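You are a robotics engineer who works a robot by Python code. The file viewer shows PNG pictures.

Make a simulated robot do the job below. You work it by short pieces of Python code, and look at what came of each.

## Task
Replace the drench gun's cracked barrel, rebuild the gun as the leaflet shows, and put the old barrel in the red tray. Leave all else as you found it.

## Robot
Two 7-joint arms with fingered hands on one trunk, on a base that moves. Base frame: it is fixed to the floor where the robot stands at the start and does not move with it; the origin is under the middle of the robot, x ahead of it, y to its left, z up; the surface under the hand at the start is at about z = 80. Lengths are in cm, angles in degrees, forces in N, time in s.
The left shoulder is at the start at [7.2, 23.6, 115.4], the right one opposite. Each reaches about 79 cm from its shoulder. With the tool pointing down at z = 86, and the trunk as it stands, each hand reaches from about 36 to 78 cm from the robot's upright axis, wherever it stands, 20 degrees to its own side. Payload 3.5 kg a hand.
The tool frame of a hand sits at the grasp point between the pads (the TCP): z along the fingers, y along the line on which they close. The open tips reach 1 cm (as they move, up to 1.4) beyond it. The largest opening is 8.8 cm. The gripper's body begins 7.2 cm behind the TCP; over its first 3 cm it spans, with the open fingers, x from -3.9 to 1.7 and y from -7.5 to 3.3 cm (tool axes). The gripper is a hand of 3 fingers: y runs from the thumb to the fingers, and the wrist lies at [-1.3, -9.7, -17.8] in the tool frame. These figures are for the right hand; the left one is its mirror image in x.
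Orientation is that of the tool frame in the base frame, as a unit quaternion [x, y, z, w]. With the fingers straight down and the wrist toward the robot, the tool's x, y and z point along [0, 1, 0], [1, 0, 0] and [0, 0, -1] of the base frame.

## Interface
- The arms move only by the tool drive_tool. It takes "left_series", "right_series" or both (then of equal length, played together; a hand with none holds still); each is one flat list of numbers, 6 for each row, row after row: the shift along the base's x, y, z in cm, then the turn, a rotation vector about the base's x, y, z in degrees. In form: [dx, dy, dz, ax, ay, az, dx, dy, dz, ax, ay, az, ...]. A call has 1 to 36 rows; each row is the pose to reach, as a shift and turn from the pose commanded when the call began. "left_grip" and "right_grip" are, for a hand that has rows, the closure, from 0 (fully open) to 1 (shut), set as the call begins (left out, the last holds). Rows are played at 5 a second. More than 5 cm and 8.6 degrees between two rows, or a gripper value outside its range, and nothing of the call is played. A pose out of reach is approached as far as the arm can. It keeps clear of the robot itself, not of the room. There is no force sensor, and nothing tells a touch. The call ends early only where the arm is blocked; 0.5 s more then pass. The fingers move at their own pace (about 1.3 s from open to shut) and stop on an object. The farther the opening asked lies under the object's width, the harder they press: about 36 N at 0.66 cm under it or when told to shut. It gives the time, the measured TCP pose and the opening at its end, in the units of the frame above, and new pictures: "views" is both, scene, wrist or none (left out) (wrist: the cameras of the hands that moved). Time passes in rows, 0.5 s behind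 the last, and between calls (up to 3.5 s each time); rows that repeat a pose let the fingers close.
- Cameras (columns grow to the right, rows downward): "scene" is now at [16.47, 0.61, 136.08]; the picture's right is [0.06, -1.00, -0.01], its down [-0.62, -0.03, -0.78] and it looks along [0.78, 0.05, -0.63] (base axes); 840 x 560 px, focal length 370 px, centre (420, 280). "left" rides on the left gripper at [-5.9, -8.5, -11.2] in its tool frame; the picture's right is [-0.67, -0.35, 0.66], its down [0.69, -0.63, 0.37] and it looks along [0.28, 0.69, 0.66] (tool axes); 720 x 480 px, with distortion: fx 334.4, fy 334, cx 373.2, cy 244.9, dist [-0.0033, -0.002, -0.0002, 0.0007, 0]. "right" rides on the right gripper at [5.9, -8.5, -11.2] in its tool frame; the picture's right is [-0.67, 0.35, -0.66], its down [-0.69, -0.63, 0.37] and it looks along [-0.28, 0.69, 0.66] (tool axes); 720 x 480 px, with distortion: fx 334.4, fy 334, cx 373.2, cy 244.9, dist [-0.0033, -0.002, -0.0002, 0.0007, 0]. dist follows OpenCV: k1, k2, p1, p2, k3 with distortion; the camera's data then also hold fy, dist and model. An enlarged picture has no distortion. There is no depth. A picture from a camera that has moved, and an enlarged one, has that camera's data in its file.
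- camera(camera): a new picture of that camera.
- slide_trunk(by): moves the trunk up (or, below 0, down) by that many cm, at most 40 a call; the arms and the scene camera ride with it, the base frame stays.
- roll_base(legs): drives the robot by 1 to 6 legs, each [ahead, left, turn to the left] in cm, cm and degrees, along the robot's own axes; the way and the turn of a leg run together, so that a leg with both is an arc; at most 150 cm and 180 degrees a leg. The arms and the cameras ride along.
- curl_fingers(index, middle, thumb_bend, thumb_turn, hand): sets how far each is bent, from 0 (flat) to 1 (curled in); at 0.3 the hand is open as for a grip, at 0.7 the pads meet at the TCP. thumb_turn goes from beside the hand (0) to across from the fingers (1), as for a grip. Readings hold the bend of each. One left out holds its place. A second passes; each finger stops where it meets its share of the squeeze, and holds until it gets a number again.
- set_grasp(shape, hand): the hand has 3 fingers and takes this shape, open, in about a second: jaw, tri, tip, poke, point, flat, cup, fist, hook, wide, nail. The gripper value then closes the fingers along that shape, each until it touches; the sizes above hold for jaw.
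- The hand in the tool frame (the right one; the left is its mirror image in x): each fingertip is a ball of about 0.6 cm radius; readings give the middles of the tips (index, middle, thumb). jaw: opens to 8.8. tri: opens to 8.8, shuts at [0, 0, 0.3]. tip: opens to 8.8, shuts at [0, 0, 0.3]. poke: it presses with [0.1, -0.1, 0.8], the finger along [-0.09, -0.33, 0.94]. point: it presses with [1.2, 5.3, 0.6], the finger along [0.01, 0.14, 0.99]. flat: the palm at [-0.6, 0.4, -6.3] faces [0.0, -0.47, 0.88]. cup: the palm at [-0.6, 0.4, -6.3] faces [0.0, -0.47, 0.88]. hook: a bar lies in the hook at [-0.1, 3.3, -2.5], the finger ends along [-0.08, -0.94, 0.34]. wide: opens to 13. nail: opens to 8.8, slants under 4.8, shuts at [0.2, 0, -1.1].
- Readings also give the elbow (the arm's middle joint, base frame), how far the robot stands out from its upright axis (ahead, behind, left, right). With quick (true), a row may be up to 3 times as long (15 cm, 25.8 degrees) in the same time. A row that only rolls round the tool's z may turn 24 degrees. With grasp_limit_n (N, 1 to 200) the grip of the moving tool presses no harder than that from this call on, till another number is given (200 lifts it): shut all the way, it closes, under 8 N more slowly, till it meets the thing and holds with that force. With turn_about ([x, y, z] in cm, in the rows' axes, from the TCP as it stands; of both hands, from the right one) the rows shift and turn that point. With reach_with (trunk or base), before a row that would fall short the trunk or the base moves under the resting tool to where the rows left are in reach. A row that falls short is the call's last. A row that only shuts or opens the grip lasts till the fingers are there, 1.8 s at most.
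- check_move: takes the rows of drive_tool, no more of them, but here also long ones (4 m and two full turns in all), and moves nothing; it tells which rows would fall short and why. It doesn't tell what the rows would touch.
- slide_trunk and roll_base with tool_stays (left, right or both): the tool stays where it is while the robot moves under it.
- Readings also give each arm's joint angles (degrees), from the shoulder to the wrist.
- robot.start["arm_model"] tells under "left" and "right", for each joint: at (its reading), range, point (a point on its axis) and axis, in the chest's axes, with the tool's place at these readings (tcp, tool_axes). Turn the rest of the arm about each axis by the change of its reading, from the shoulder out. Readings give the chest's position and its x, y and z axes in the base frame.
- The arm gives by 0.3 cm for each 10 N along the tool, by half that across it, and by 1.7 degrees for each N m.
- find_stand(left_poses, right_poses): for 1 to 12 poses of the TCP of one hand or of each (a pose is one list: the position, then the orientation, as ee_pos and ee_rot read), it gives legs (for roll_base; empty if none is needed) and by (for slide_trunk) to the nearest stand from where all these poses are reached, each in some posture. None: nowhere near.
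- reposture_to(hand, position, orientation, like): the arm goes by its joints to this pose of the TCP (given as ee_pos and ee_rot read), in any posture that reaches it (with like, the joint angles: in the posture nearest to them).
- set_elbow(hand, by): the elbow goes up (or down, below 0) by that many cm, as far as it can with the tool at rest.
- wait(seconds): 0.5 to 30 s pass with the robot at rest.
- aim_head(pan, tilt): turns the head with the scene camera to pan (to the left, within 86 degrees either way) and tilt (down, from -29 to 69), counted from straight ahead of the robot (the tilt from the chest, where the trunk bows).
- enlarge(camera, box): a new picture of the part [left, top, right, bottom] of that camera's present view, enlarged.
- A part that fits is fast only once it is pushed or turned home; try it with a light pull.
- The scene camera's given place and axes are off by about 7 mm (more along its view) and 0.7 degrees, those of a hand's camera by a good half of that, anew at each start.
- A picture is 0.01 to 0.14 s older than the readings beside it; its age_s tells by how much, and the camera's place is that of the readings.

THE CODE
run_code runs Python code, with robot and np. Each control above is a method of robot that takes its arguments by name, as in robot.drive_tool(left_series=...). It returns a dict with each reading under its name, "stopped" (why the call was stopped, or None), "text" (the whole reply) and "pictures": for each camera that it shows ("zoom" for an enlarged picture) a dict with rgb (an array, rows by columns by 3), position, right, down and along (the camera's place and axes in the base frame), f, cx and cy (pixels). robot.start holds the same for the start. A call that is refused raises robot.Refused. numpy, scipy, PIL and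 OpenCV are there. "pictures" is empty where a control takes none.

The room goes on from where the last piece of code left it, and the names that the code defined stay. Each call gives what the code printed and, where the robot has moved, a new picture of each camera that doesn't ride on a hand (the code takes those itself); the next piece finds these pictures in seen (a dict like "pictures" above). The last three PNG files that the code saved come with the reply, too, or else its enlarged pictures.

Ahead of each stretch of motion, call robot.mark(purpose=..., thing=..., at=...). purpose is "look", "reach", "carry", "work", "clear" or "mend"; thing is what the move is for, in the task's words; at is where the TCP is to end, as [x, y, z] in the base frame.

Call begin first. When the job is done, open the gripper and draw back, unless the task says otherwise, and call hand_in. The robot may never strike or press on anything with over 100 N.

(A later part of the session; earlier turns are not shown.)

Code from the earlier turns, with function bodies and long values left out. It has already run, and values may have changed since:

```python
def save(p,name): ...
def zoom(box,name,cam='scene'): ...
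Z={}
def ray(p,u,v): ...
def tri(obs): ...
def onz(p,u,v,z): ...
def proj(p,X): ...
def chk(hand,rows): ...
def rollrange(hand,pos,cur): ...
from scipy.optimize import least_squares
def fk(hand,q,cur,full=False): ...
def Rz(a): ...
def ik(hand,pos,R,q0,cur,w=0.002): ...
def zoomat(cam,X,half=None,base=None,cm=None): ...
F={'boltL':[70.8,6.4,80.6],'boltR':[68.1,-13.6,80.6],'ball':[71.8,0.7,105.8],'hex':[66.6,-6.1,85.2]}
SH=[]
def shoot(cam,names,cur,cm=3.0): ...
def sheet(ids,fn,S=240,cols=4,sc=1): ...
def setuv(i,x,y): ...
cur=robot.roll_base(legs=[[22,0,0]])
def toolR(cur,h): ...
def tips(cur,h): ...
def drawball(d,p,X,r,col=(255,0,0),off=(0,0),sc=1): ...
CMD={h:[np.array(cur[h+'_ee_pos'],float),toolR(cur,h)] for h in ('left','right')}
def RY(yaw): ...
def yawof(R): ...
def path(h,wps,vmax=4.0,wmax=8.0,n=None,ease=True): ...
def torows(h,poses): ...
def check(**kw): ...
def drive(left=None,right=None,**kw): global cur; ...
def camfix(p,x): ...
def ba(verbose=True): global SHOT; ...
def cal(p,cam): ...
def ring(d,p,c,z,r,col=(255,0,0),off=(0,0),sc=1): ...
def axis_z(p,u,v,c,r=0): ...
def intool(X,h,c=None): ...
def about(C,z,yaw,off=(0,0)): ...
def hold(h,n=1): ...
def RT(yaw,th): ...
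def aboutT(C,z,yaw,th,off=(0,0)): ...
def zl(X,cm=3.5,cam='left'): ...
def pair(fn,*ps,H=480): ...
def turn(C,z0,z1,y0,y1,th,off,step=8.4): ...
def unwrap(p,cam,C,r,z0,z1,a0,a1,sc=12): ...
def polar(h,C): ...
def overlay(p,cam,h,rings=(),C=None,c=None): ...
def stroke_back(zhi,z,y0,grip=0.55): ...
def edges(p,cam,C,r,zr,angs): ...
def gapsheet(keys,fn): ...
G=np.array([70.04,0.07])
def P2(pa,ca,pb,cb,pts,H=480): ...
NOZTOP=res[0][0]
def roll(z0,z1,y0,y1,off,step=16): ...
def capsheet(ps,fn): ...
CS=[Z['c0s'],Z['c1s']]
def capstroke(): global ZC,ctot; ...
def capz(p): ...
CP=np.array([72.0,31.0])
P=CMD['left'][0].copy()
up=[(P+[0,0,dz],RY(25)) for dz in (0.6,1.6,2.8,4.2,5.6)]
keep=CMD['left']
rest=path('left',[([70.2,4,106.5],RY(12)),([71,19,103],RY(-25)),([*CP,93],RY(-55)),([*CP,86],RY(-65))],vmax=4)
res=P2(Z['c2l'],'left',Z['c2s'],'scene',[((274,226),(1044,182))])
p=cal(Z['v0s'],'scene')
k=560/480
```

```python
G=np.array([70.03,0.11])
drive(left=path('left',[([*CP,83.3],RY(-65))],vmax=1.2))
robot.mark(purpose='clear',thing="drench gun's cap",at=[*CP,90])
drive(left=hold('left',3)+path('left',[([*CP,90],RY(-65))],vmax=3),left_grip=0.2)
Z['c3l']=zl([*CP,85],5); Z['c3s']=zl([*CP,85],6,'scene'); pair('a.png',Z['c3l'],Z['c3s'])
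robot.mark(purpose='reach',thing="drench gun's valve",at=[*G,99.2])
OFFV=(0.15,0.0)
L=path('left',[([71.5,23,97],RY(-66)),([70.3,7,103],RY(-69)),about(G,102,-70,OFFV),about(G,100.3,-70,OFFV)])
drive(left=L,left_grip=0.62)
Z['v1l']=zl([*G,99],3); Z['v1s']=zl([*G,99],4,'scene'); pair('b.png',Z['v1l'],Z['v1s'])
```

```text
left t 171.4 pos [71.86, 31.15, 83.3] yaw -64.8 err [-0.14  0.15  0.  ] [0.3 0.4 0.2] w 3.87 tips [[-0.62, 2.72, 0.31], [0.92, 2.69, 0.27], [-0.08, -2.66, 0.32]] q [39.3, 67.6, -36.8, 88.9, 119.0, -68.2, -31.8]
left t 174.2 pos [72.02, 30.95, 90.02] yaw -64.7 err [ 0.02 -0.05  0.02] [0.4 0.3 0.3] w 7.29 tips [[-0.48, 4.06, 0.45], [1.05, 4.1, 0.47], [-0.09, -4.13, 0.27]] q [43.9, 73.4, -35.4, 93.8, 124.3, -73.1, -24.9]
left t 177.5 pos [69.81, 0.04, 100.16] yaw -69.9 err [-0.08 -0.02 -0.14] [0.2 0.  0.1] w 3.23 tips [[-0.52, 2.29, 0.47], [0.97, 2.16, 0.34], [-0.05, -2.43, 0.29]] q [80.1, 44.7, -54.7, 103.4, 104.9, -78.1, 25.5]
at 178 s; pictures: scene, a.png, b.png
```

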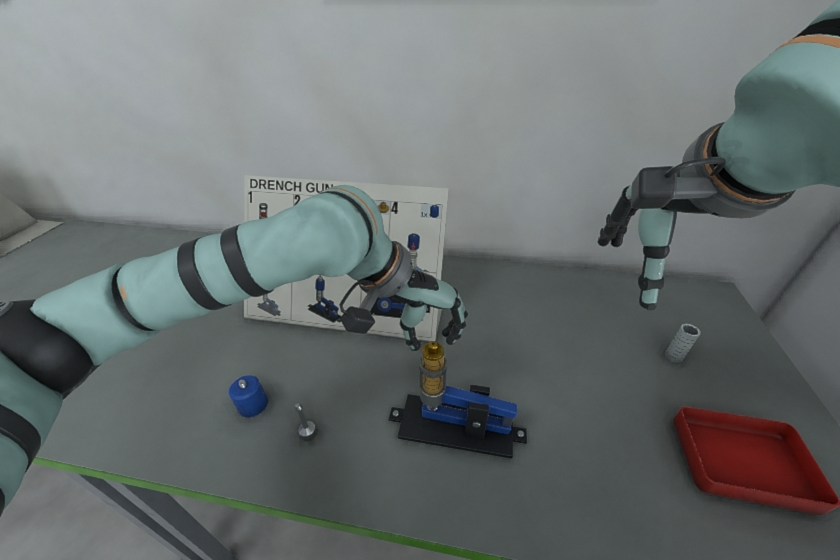

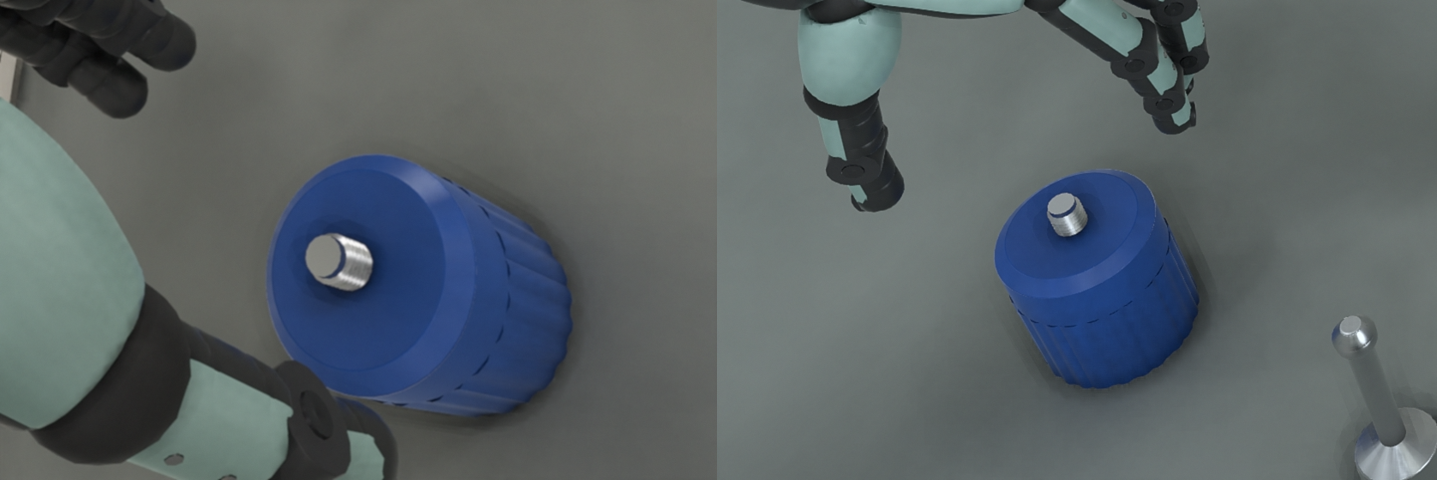

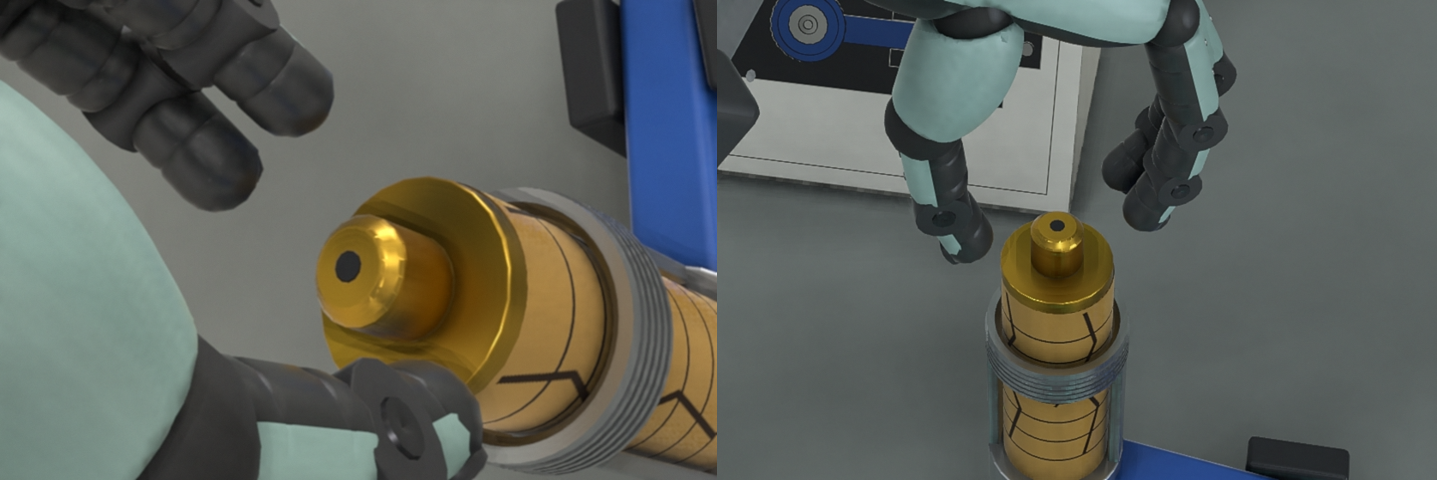

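```python
res=P2(Z['c3l'],'left',Z['c3s'],'scene',[((324,256),(1062,204))]); CAPTOP=res[0][0]; print('cap spigot',res)
res=P2(Z['v1l'],'left',Z['v1s'],'scene',[((348,266),(1057,226))]); print('valve',res,intool(res[0][0],'left'))
X=onz(cal(Z['v1l'],'left'),348*482/480,266*482/480,99.1); print(X,intool(X,'left'))
drive(left=path('left',[about(G,99.2,-70,(0.1,0))],n=2))
drive(left=hold('left'),left_grip=1.0,grasp_limit_n=8); polar('left',G)
Z['v2l']=zl([*G,99],3); Z['v2s']=zl([*G,99],4,'scene'); pair('b.png',Z['v2l'],Z['v2s'])
```

```text
cap spigot [(array([72.15, 31.28, 86.29]), [0.03, 0.03])]
valve [(array([70.21,  0.14, 99.  ]), [0.09, 0.09])] [0.41 0.05 1.16]
[70.23  0.14 99.1 ] [0.43 0.05 1.06]
left t 178.3 pos [69.82, 0.19, 99.2] yaw -69.9 err [-0.12  0.11  0.  ] [0.2 0.  0.1] w 3.23 tips [[-0.52, 2.29, 0.47], [0.97, 2.16, 0.34], [-0.05, -2.43, 0.29]] q [78.9, 44.4, -55.0, 103.4, 103.6, -77.3, 24.9]
left t 179.8 pos [69.84, 0.17, 99.2] yaw -69.9 err [-0.1   0.09  0.  ] [0.2 0.  0.1] w 0.6 tips [[-0.55, 0.68, 0.28], [0.88, 0.78, 0.32], [0.05, -1.22, 0.23]] q [78.9, 44.4, -55.0, 103.4, 103.5, -77.3, 25.0]
  tips r [0.9  0.98 1.35] ang [-52.  48. 185.] z [98.92 98.88 98.97]
at 180 s; pictures: scene, b.png
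```

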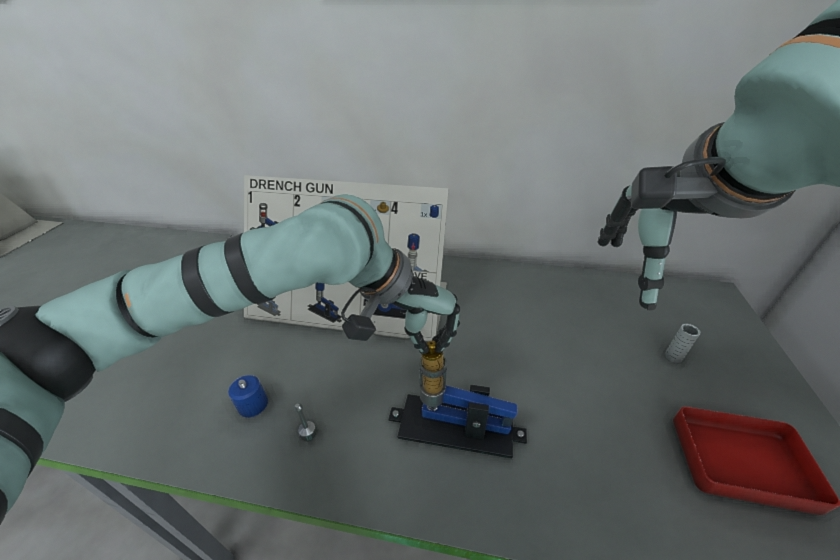

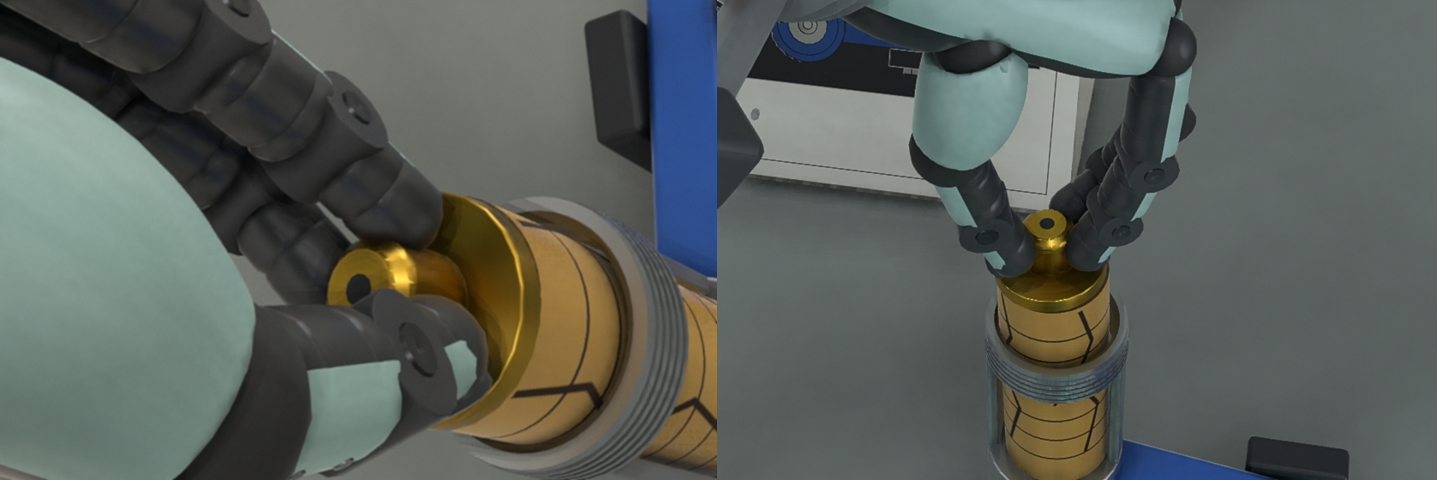

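```python
robot.mark(purpose='carry',thing="drench gun's valve",at=[*G,101.5])
VAL_POSE=(CMD['left'][0].copy(),CMD['left'][1].copy())
P=CMD['left'][0].copy()
drive(left=[(P+[0,0,dz],RY(-70)) for dz in (0.3,0.8,1.5,2.3)])
Z['v3l']=zl([*G,100],3.5); Z['v3s']=zl([*G,99],4,'scene'); pair('b.png',Z['v3l'],Z['v3s'])
```

```text
left t 181.1 pos [69.76, 0.2, 101.54] yaw -69.9 err [-0.18  0.12  0.04] [0.2 0.  0.1] w 0.61 tips [[-0.55, 0.68, 0.28], [0.88, 0.78, 0.32], [0.05, -1.22, 0.23]] q [81.8, 45.0, -54.4, 102.9, 106.8, -79.0, 25.9]
at 181 s; pictures: scene, b.png
```

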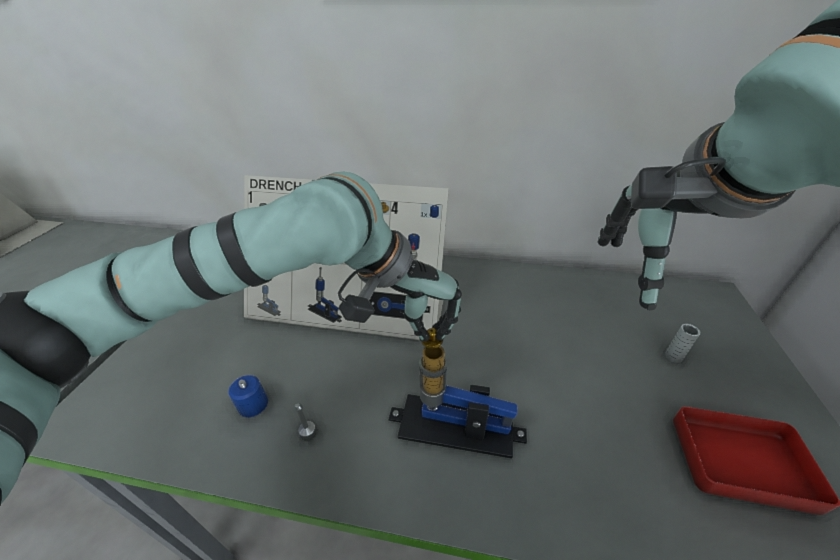

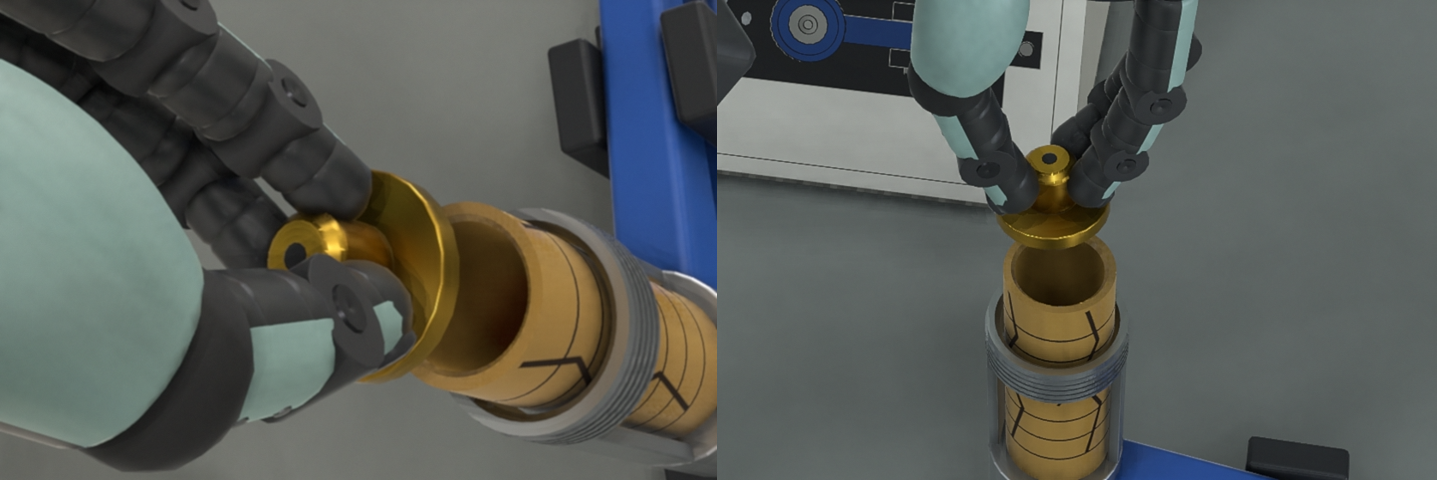

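```python
print(cur['right_ee_pos'],cur['right_ee_rot'])
CMD['right']=[(np.array([67.26,-18.86,114.67])+np.array(cur['right_ee_pos'])+np.array([45.73+21.55,-18.44-0.35,114.83]))/3,RY(-0.3)]
OFFB=(-0.1,0.0); YB=45
Lp=path('left',[([69.8,3,103.5],RY(-68)),([69,16,104],RY(-60))],n=8)
Rp=path('right',[([69.3,-5,106],RY(33)),about(G,102,YB,OFFB)],n=8)
ext=[about(G,97.2,YB,OFFB),about(G,107,YB,OFFB)]
print(robot.check_move(left_series=torows('left',Lp+[Lp[-1]]*2),right_series=torows('right',Rp+ext))['text'])
robot.mark(purpose='reach',thing="cracked barrel",at=[*G,97.2])
drive(left=Lp,right=Rp,right_grip=0.45)
ids=shoot('right',['boltL','boltR'],cur)+shoot('left',['boltL','boltR'],cur)+shoot('scene',['boltL','boltR'],cur)
sheet(ids,'a.png',cols=6)
Z['b0r']=zl([*G,97],4,'right'); Z['b0l']=zl([*G,98],5,'left'); Z['b0s']=zl([*G,98],5,'scene'); pair('b.png',Z['b0r'],Z['b0l']); save(Z['b0s'],'c.png')
```

```text
[66.84, -18.86, 114.63] [0.709, 0.705, -0.001, -0.001]
every row is in reach
left fingertips at the last pose, as now bent (base frame): [[68.8, 15.2, 103.7], [70.1, 15.8, 103.7], [68.3, 17.1, 103.8]]
right fingertips at the last pose, as now bent (base frame): [[72.8, 4.0, 107.0], [73.8, 3.1, 106.9], [66.1, -3.3, 107.1]]
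left t 183.8 pos [68.73, 16.15, 103.75] yaw -60.1 err [-0.27  0.15 -0.25] [ 0.2  0.4 -0.1] w 0.61 tips [[-0.55, 0.68, 0.28], [0.88, 0.78, 0.32], [0.05, -1.22, 0.23]] q [71.0, 72.5, -44.9, 114.4, 118.1, -77.3, 19.6]
right t 183.8 pos [69.82, 0.12, 102.22] yaw 44.9 err [-0.14 -0.06  0.22] [ 0.   0.  -0.1] w 4.72 tips [[0.48, 3.04, 0.36], [-0.95, 3.05, 0.24], [0.01, -3.07, 0.16]] q [92.7, 47.9, -67.3, 109.8, -129.4, 75.8, -160.2]
at 184 s; pictures: scene, a.png, b.png, c.png
```

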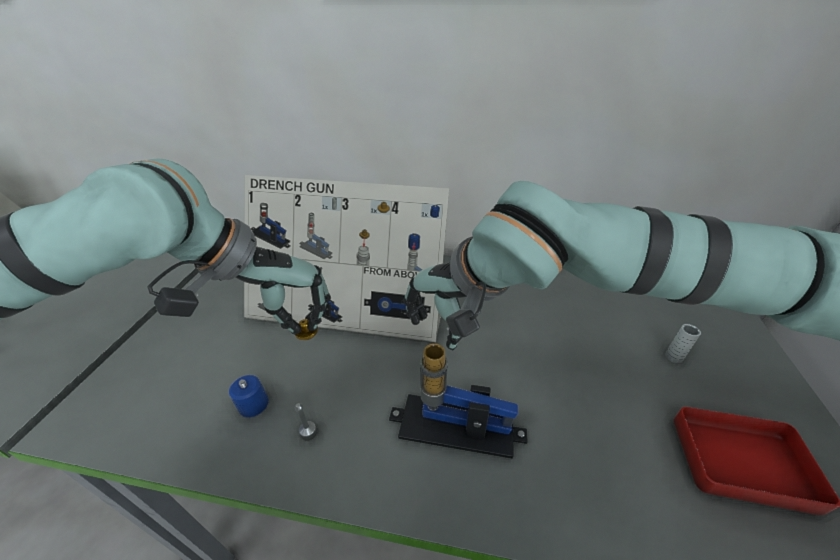

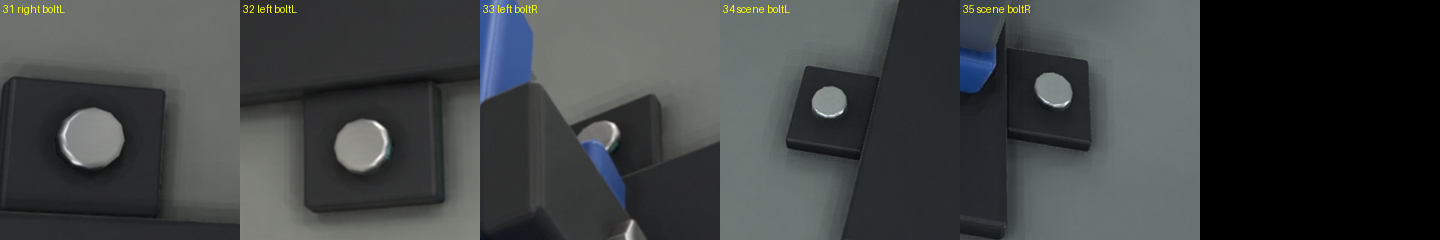

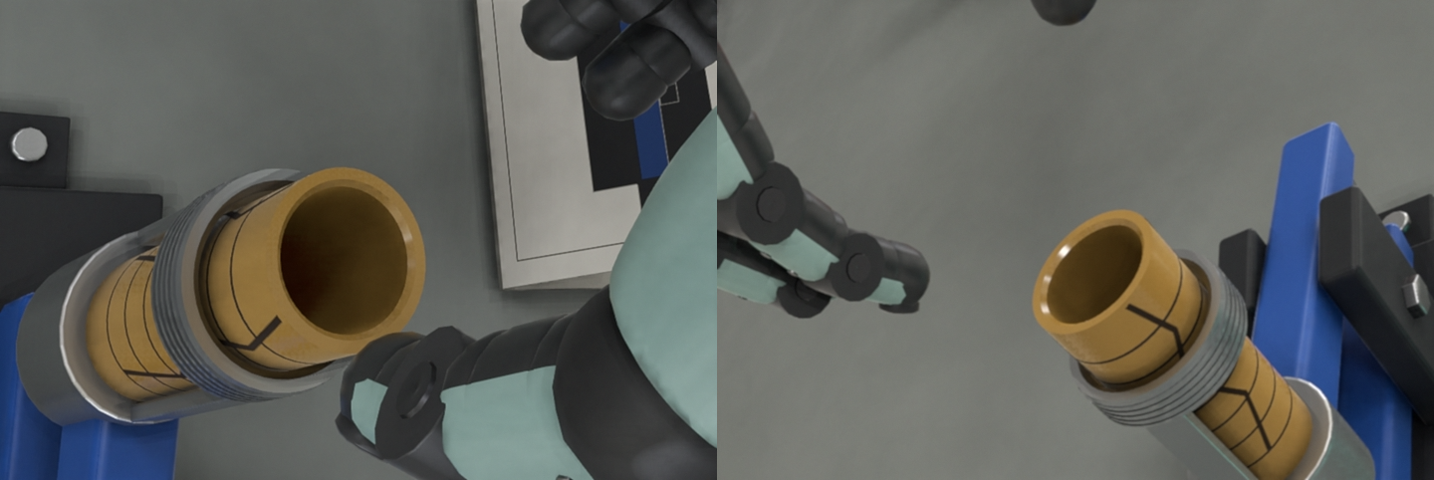

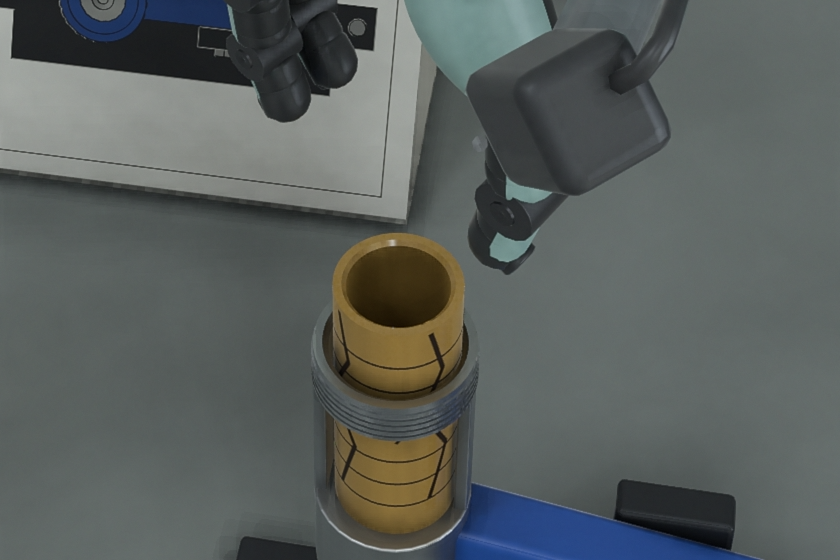

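```python
for i,xy in {31:(93,137.5),32:(361.5,145),34:(829.5,101),35:(1053.5,89)}.items(): setuv(i,*xy)
k=482/480; F['bt']=np.array([70.05,0.1,97.4])
def addobs(name,cam,p,uv,sig=0.04): SH.append(dict(cam=cam,pic=p,name=name,uv=np.array(uv,float),sig=sig))
addobs('bt','right',Z['b0r'],(346*k,253*k)); addobs('bt','left',Z['b0l'],((1092.5-717)*k,273*k)); addobs('bt','scene',Z['b0s'],(399,285))
F['sp']=np.array([70.03,0.1,100.8]); addobs('sp','scene',Z['sp_s'],(340*560/480,206*560/480)); addobs('sp','right',Z['sp_r'],((910-720)*k,200*k))
F['vt']=np.array([70.03,0.1,99.1]); addobs('vt','scene',Z['v0s'],(339*560/480,163*560/480)); addobs('vt','right',Z['v0r'],((903-720)*k,137*k))
addobs('vt','left',Z['v1l'],(348*k,266*k)); addobs('vt','scene',Z['v1s'],((1057-717)*560/480,226*560/480))
F['nz']=NOZTOP.copy(); addobs('nz','left',Z['t4l'],(279*k,211*k)); addobs('nz','scene',Z['t4s'],((1043-717)*560/480,147*560/480))
addobs('nz','scene',Z['c3s'],((1351-717)*560/480,325*560/480))
F['ct']=CAPTOP.copy(); addobs('ct','left',Z['c3l'],(324*k,256*k)); addobs('ct','scene',Z['c3s'],((1062-717)*560/480,204*560/480))
COAX=[('ball','sp')]
ba(); print(intool(F['bt'],'right'))
```

```text
scene [ 0.35 -0.01 -1.18 -0.11  0.2   0.4 ] +- [0.15 0.2  0.2  0.16 0.17 0.13]
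left [-0.05 -0.14  0.22  0.23  0.15  0.1 ] +- [0.14 0.11 0.15 0.16 0.12 0.14]
right [ 0.11 -0.07  0.12  0.43  0.18 -0.6 ] +- [0.15 0.13 0.16 0.16 0.15 0.15]
ball [ 70.06   0.1  107.67] +- [0.09 0.08 0.21]
boltL [70.89  6.24 80.5 ] +- [0.11 0.08 0.27]
boltR [ 68.03 -14.    80.5 ] +- [0.11 0.1  0.27]
bt [70.04  0.06 97.22] +- [0.1  0.08 0.23]
ct [72.11 31.29 86.3 ] +- [0.15 0.12 0.3 ]
hex [66.63 -6.51 84.95] +- [0.11 0.09 0.26]
nb [ 85.23 -46.12  87.23] +- [0.27 0.35 0.34]
nz [67.19 20.13 87.9 ] +- [0.14 0.11 0.28]
sp [ 70.06   0.1  100.82] +- [0.09 0.08 0.26]
vt [70.15  0.15 99.04] +- [0.14 0.09 0.27]
chi2 22.9 dof 63 max res 0.7
[-0.19  0.11  5.  ]
at 184 s; pictures: none, as the robot has not moved
```

```python
G=np.array([70.05,0.09])
CMD['right'][0]+=[-0.08,-0.03,0.1]
ZB=97.1
drive(right=path('right',[about(G,ZB,YB,OFFB)],vmax=2.2),right_grip=0.5)
drive(right=hold('right'),right_grip=1.0,grasp_limit_n=12); polar('right',G)
BAR_POSE=(CMD['right'][0].copy(),CMD['right'][1].copy())
Z['b1r']=zl([*G,96],4,'right'); Z['b1l']=zl([*G,95],6,'left'); Z['b1s']=zl([*G,95],6,'scene'); pair('a.png',Z['b1r'],Z['b1l'])
robot.mark(purpose='carry',thing="cracked barrel",at=[*G,99])
P=CMD['right'][0].copy()
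drive(right=[(P+[0,0,dz],RY(YB)) for dz in (0.3,0.9,1.8)])
Z['b2r']=zl([*G,96],4,'right'); Z['b2l']=zl([*G,95],6,'left'); Z['b2s']=zl([*G,95],6,'scene'); pair('b.png',Z['b2r'],Z['b2l']); pair('c.png',Z['b1s'],Z['b2s'])
```

```text
right t 185.1 pos [69.61, 0.24, 97.08] yaw 45.0 err [-0.37  0.08 -0.02] [ 0.  0. -0.] w 4.37 tips [[0.51, 2.7, 0.28], [-0.93, 2.86, 0.29], [0.02, -2.75, 0.14]] q [88.8, 46.5, -72.2, 110.2, -134.4, 70.0, -155.6]
right t 186.7 pos [69.58, 0.25, 97.1] yaw 45.0 err [-0.4   0.09  0.  ] [ 0.  0. -0.] w 2.3 tips [[0.54, 1.47, 0.35], [-0.93, 1.86, 0.3], [-0.07, -1.77, 0.13]] q [88.8, 46.6, -72.2, 110.4, -134.5, 70.1, -155.5]
  tips r [1.59 1.71 2.02] ang [ 38. -16. 169.] z [96.75 96.8  96.97]
right t 187.8 pos [69.8, 0.15, 98.91] yaw 45.0 err [-0.18 -0.01  0.01] [ 0.  0. -0.] w 2.22 tips [[0.54, 1.47, 0.35], [-0.95, 1.7, 0.36], [-0.01, -1.92, 0.23]] q [90.9, 47.2, -71.3, 110.2, -132.0, 71.3, -156.6]
at 188 s; pictures: scene, a.png, b.png, c.png
```

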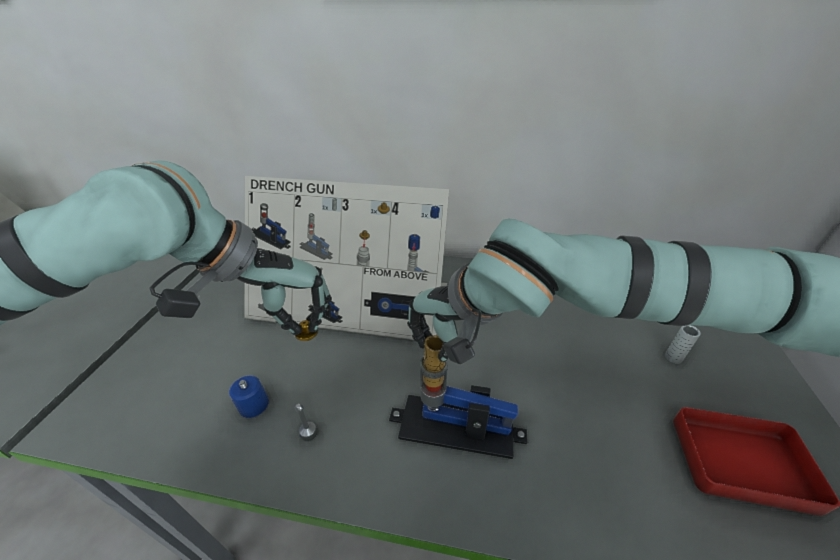

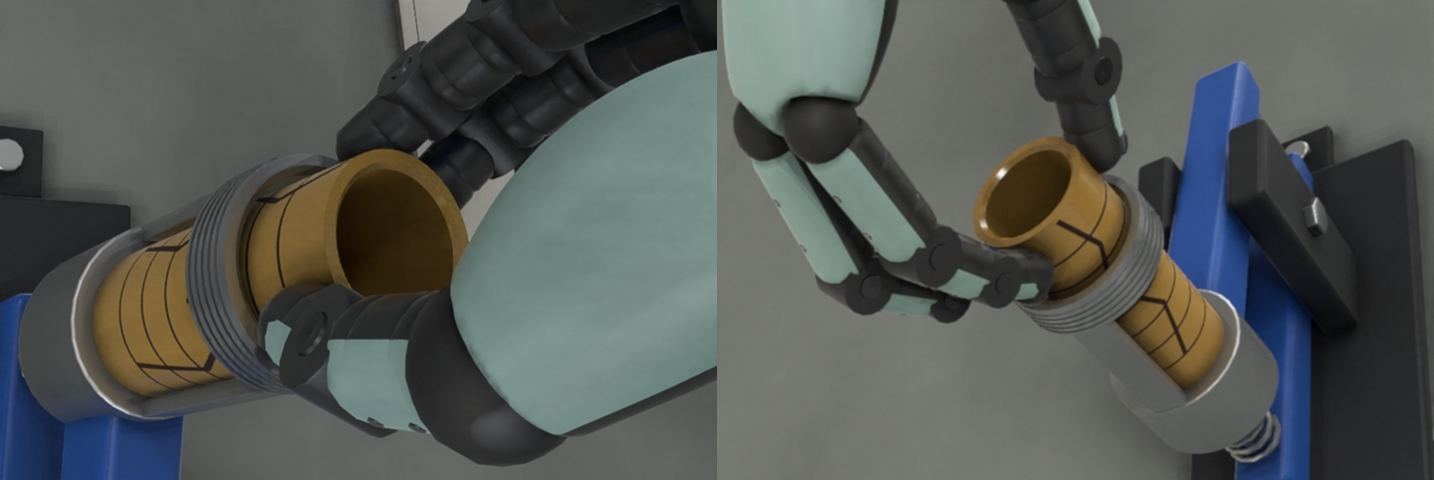

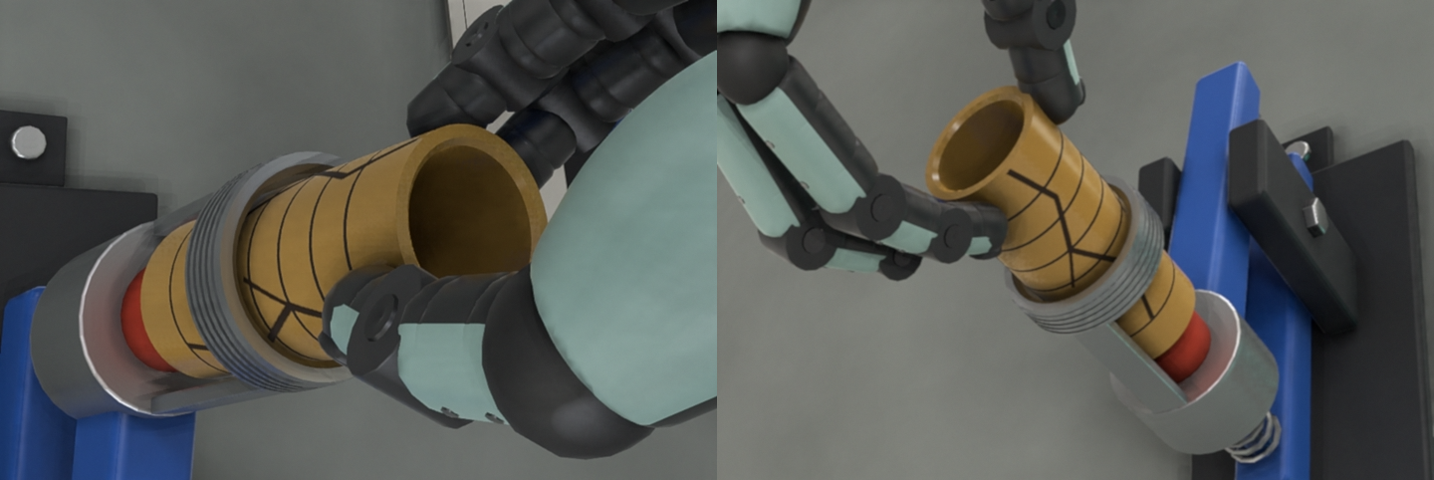

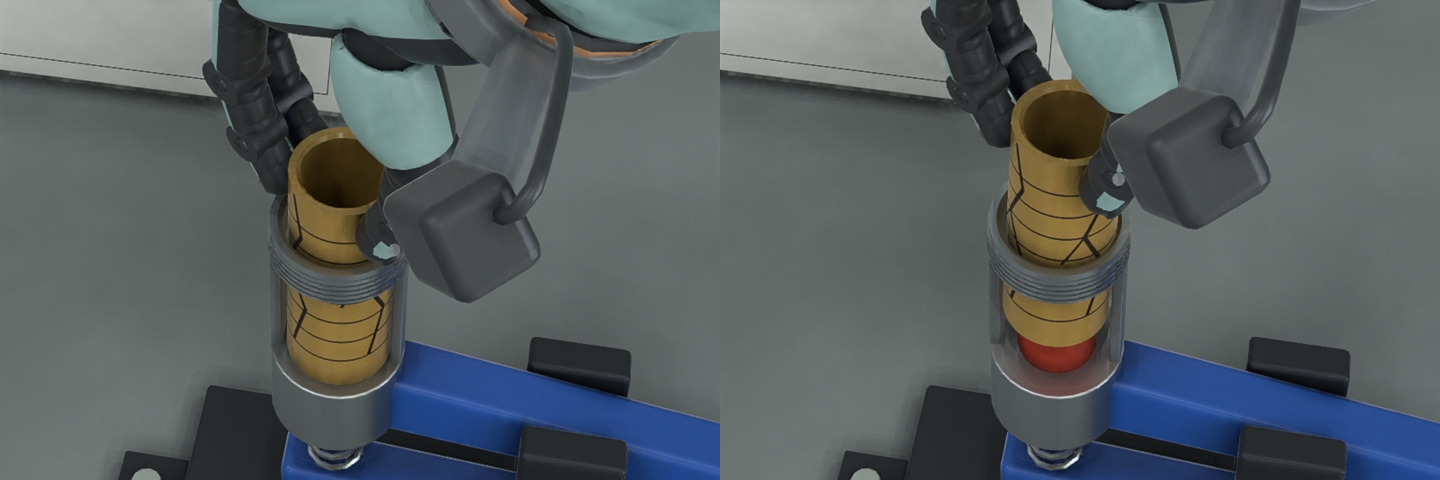

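```python
OP=np.array([75.0,-30.0]); YO=-15
robot.mark(purpose='carry',thing="cracked barrel",at=[*OP,87.1])
P=CMD['right'][0].copy()
up=[(P+[0,0,dz],RY(YB)) for dz in (1.0,2.5,4.2,5.8)]
keep=CMD['right']; CMD['right']=list(up[-1])
rest=path('right',[([70.5,-4,106.5],RY(37)),([73.5,-22,103],RY(3)),([*OP,94],RY(YO+3)),([*OP,88.6],RY(YO))],vmax=4)
CMD['right']=keep
check(right=up+rest)
drive(right=up+rest)
Z['o1r']=zl([*OP,85],5,'right'); Z['o1s']=zl([*OP,85],6,'scene'); pair('a.png',Z['o1r'],Z['o1s'])
Z['e0l']=zl([*G,93],5,'left'); Z['e0s']=zl([*G,93],5,'scene'); pair('b.png',Z['e0l'],Z['e0s'])
```

```text
['every row is in reach']
right t 192.1 pos [74.76, -29.84, 88.43] yaw -15.0 err [-0.24  0.16 -0.17] [-0.1  0.2  0. ] w 2.24 tips [[0.64, 1.42, 0.29], [-0.94, 1.71, 0.31], [-0.01, -1.92, 0.23]] q [72.0, 75.4, -76.9, 111.5, -154.6, 74.1, -118.3]
at 192 s; pictures: scene, a.png, b.png
```

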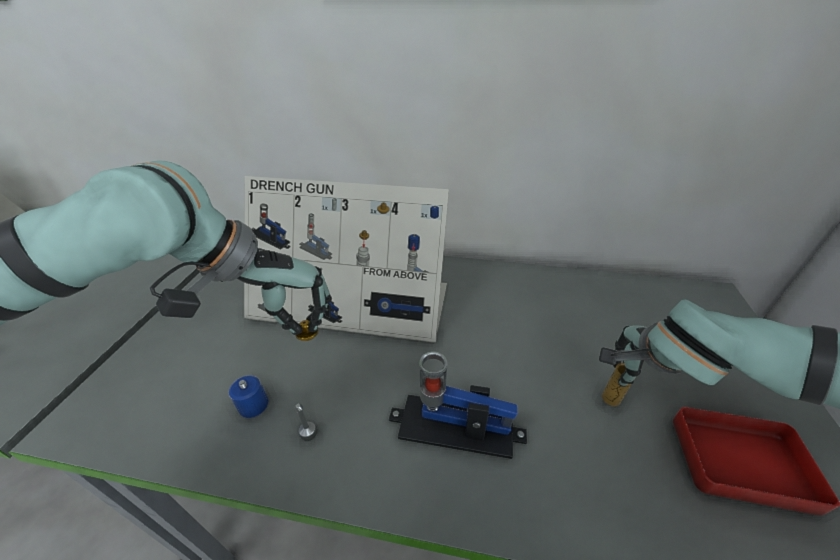

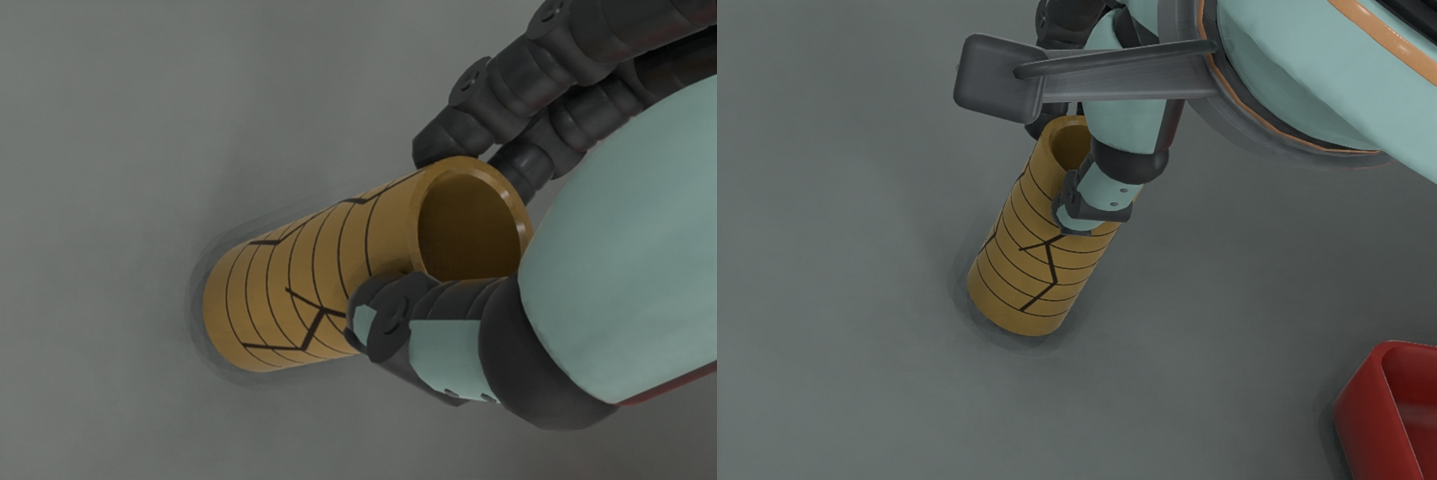

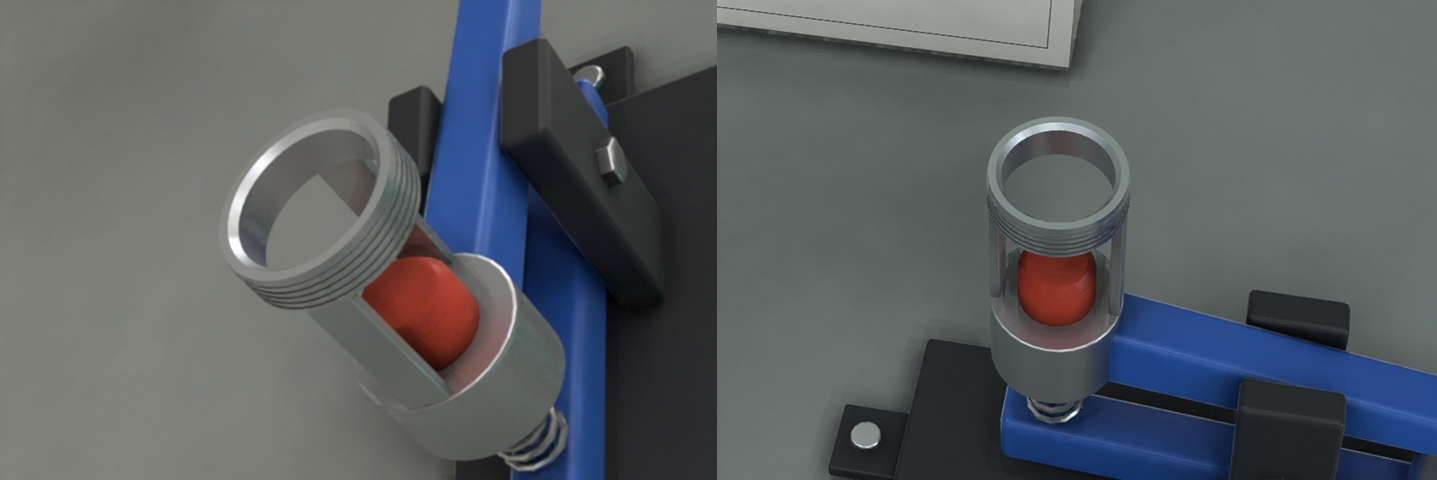

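```python
def pairobs(pa,ca,pb,cb,H=480):
    ka=pa['rgb'].shape[0]/H; kb=pb['rgb'].shape[0]/H; wa=int(pa['rgb'].shape[1]/ka)
    A,B=cal(pa,ca),cal(pb,cb)
    return lambda u,v: (A,u*ka,v*ka) if u<wa else (B,(u-wa)*kb,v*kb)
def axisof(t):
    a=np.array([np.tan(np.radians(t[0])),np.tan(np.radians(t[1])),1]); return a/np.linalg.norm(a)
def fitcyl(obs,c0,prior=None):
    """obs: (h or None, r, (pic,u,v)); h along the axis from c; None = silhouette"""
    def f(x):
        c,a=x[:3],axisof(x[3:5]); r=[]
        for h,rad,(p,u,v) in obs:
            o,d=ray(p,u,v)
            if h is None:
                n=np.cross(a,d); n/=np.linalg.norm(n); r.append(abs((o-c)@n)-rad)
            elif rad==0:
                w=c+a*h-o; w=w-(w@d)*d; r+=list(w)
            else:
                cc=c+a*h; t=(cc-o)@a/(d@a); X=o+t*d; e=X-cc; ee=e/np.linalg.norm(e)
                w=cc+ee*rad-o; w=w-(w@d)*d; tg=np.cross(a,ee); n=np.cross(tg,d); n/=np.linalg.norm(n)
                r.append(w@n)
        r+=list(x[3:5]*0.0005)+list((x[:3]-c0)*0.01)
        return np.array(r)
    s=least_squares(f,np.r_[c0,0,0]); 
    print('centre',s.x[:3].round(2),'tilt x,y',s.x[3:].round(1),'res',s.fun[:-5].round(2))
    return s.x[:3],axisof(s.x[3:5])
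o=pairobs(Z['o1r'],'right',Z['o1s'],'scene')
obs=[(0,1.5,o(463,156)),(0,1.5,o(411,230)),(0,1.5,o(533,235)),(-7.3,1.5,o(203,305)),(-7.3,1.5,o(245,369)),(None,1.5,o(330,207)),(None,1.5,o(310,364)),(-7.3,1.5,o(1025,335)),(None,1.5,o(1005,203)),(None,1.5,o(1090,277)),(0,1.5,o(1070,116))]
c,a=fitcyl(obs,np.array([75,-30,88.6])); print(intool(c,'right'),(a@toolR(cur,'right')).round(3),'bottom',(c-7.3*a).round(2))
```

```text
centre [ 74.46 -30.28  88.94] tilt x,y [-0.  -1.8] res [-0.03 -0.02 -0.04 -0.05 -0.01 -0.06  0.03  0.03  0.07 -0.05  0.03]
[-0.5  -0.18 -0.51] [-0.033  0.005 -0.999] bottom [ 74.46 -30.05  81.65]
at 192 s; pictures: none, as the robot has not moved
```

```python
drive(right=path('right',[([*OP,86.95],RY(YO))],n=3))
OLD_POSE=(CMD['right'][0].copy(),CMD['right'][1].copy())
robot.mark(purpose='clear',thing="cracked barrel",at=[*OP,91])
drive(right=hold('right',3)+path('right',[([*OP,91],RY(YO))],vmax=2.5),right_grip=0.4)
Z['o2r']=zl([*OP,85],5,'right'); Z['o2s']=zl([*OP,85],6,'scene'); pair('a.png',Z['o2r'],Z['o2s'])
NB=F['nb'][:2].copy(); YN=-30
robot.mark(purpose='reach',thing="new barrel",at=[*NB,87])
Rp=path('right',[([79,-37,93.5],RY(-22)),about(NB,92,YN,OFFB)])
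check(right=Rp+[about(NB,87,YN,OFFB),about(NB,95,YN,OFFB)])
drive(right=Rp)
Z['n1r']=zl([*NB,86],4.5,'right'); Z['n1s']=zl([*NB,86],6,'scene'); pair('b.png',Z['n1r'],Z['n1s'])
```

```text
right t 193.6 pos [74.52, -29.8, 87.07] yaw -15.0 err [-0.48  0.2   0.12] [-0.1  0.2  0. ] w 2.2 tips [[0.64, 1.42, 0.29], [-0.94, 1.71, 0.31], [0.08, -1.86, 0.19]] q [70.4, 74.3, -77.3, 110.7, -156.4, 72.9, -116.9]
right t 196.3 pos [74.72, -29.69, 90.93] yaw -15.0 err [-0.28  0.31 -0.07] [-0.1  0.2  0. ] w 5.31 tips [[0.5, 3.21, 0.44], [-0.89, 3.15, 0.3], [0.02, -3.31, 0.28]] q [74.7, 77.2, -76.0, 113.0, -151.9, 76.2, -120.6]
['every row is in reach']
right t 198.0 pos [85.17, -46.29, 92.09] yaw -30.0 err [-0.11 -0.25  0.09] [-0.1  0.2  0. ] w 5.31 tips [[0.5, 3.21, 0.44], [-0.89, 3.15, 0.3], [0.02, -3.31, 0.28]] q [75.3, 71.1, -73.7, 70.2, -133.7, 64.4, -140.1]
at 198 s; pictures: scene, a.png, b.png
```

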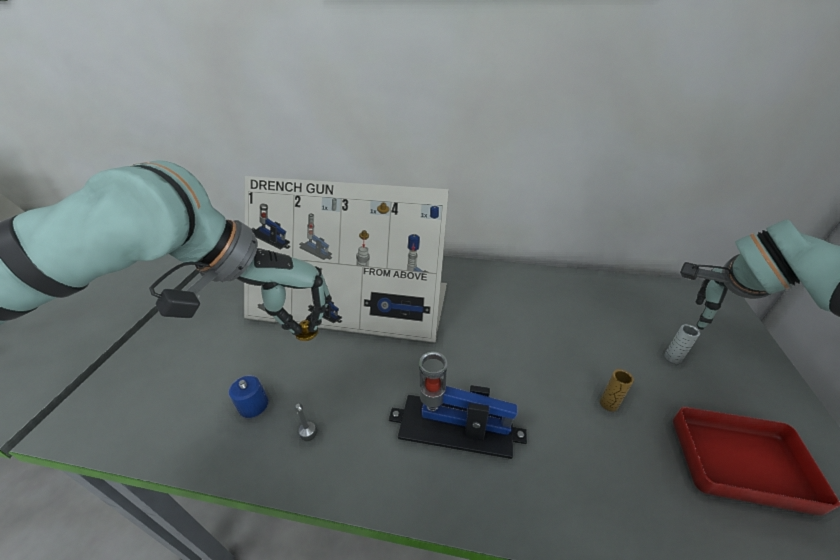

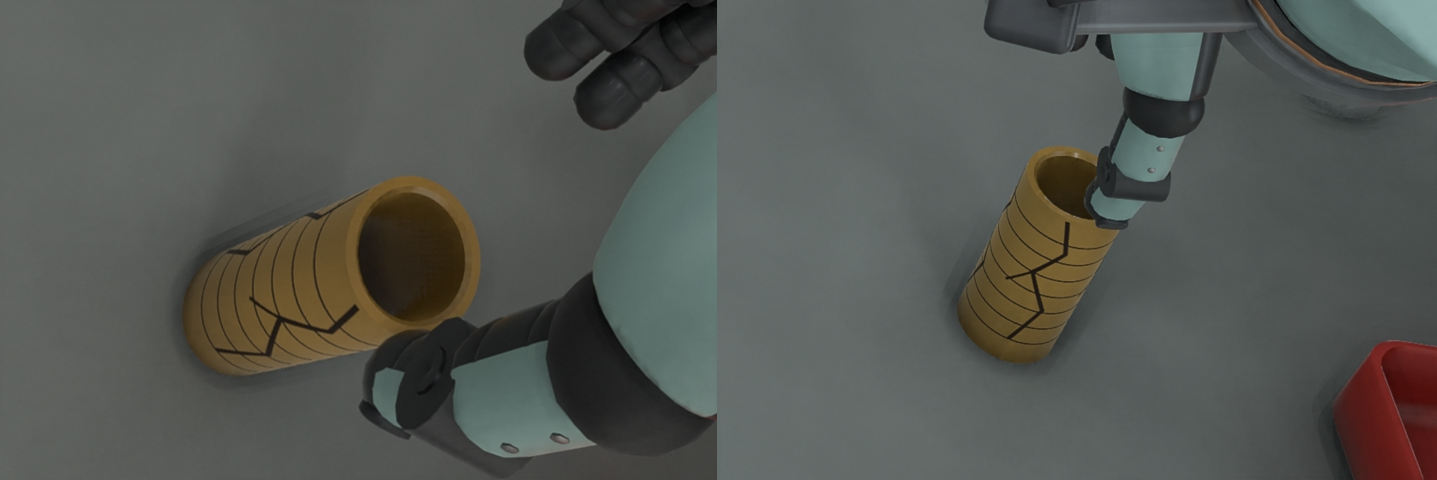

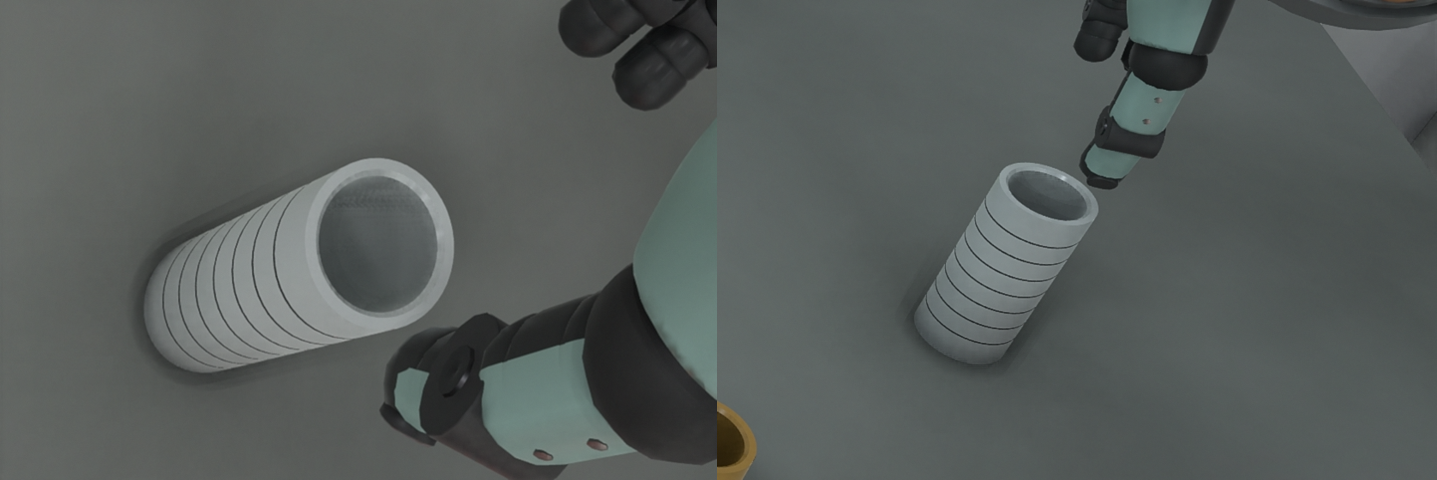

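```python
k=482/480; ks=560/480
addobs('nb','right',Z['n1r'],(379*k,244*k),0.06); addobs('nb','scene',Z['n1s'],((1048.5-717)*ks,194.5*ks))
ba(); print(intool(F['nb'],'right'))
o=pairobs(Z['n1r'],'right',Z['n1s'],'scene')
obs=[(0,1.5,o(377,158)),(0,1.5,o(304,244)),(0,1.5,o(454,244)),(0,1.5,o(383,330)),(-7.3,1.5,o(145,305)),(-7.3,1.5,o(195,371)),(None,1.5,o(250,211)),(None,1.5,o(270,358)),(-7.3,1.5,o(975,363)),(-7.3,1.5,o(918,332)),(None,1.5,o(960,241)),(None,1.5,o(1050,287)),(0,1.5,o(1028,163)),(0,1.5,o(1098,208)),(0,1.5,o(1068,226))]
c,a=fitcyl(obs,F['nb']); print(intool(c,'right'))
print(onz(cal(Z['o2r'],'right'),413.5*k,256*k,87.25))
```

```text
scene [ 0.32 -0.01 -1.16 -0.12  0.24  0.43] +- [0.13 0.2  0.18 0.16 0.13 0.12]
left [-0.06 -0.14  0.23  0.29  0.17  0.14] +- [0.14 0.11 0.15 0.13 0.12 0.12]
right [ 0.1  -0.08  0.12  0.39  0.18 -0.59] +- [0.15 0.12 0.16 0.14 0.14 0.15]
ball [ 70.03   0.09 107.69] +- [0.08 0.07 0.21]
boltL [70.86  6.22 80.55] +- [0.09 0.08 0.25]
boltR [ 67.98 -13.99  80.55] +- [0.09 0.09 0.25]
bt [70.    0.06 97.25] +- [0.09 0.08 0.23]
ct [72.11 31.27 86.3 ] +- [0.15 0.11 0.3 ]
hex [66.59 -6.51 84.99] +- [0.09 0.08 0.25]
nb [ 85.1  -46.06  87.3 ] +- [0.15 0.18 0.29]
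nz [67.18 20.12 87.91] +- [0.14 0.11 0.27]
sp [ 70.03   0.09 100.85] +- [0.08 0.08 0.25]
vt [70.12  0.14 99.07] +- [0.14 0.09 0.26]
chi2 23.3 dof 67 max res 0.8
[ 0.18 -0.16  4.79]
centre [ 85.2  -46.2   87.17] tilt x,y [ 0.3 -0.9] res [-0.    0.02  0.05  0.04 -0.04 -0.02 -0.01  0.    0.03  0.08 -0.01  0.01
  0.05 -0.02 -0.02]
[ 0.11 -0.01  4.92]
[ 74.53 -30.3   87.25]
at 198 s; pictures: none, as the robot has not moved
```

```python
P=CMD['right'][0]+RY(YN)@np.array([0.27,-0.08,0]); P[2]=86.95
drive(right=path('right',[(P,RY(YN))],vmax=2.2),right_grip=0.5)
drive(right=hold('right'),right_grip=1.0,grasp_limit_n=12); polar('right',NB)
Z['n2r']=zl([*NB,85],4.5,'right'); Z['n2s']=zl([*NB,85],6,'scene'); pair('b.png',Z['n2r'],Z['n2s'])
```

```text
right t 200.1 pos [85.19, -45.62, 86.89] yaw -30.0 err [-0.16  0.14 -0.06] [-0.   0.3  0. ] w 4.39 tips [[0.5, 2.8, 0.44], [-0.9, 2.84, 0.26], [-0.04, -2.86, 0.31]] q [70.9, 67.5, -74.2, 68.2, -136.2, 59.4, -135.0]
right t 201.4 pos [85.24, -45.65, 86.86] yaw -30.0 err [-0.11  0.11 -0.09] [-0.   0.3  0. ] w 2.44 tips [[0.43, 1.52, 0.25], [-0.82, 1.78, 0.34], [-0.09, -1.9, 0.16]] q [70.9, 67.4, -74.2, 68.0, -136.1, 59.3, -135.1]
  tips r [1.54 1.6  2.15] ang [ 33. -15. 171.] z [86.6  86.52 86.71]
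at 201 s; pictures: scene, b.png
```

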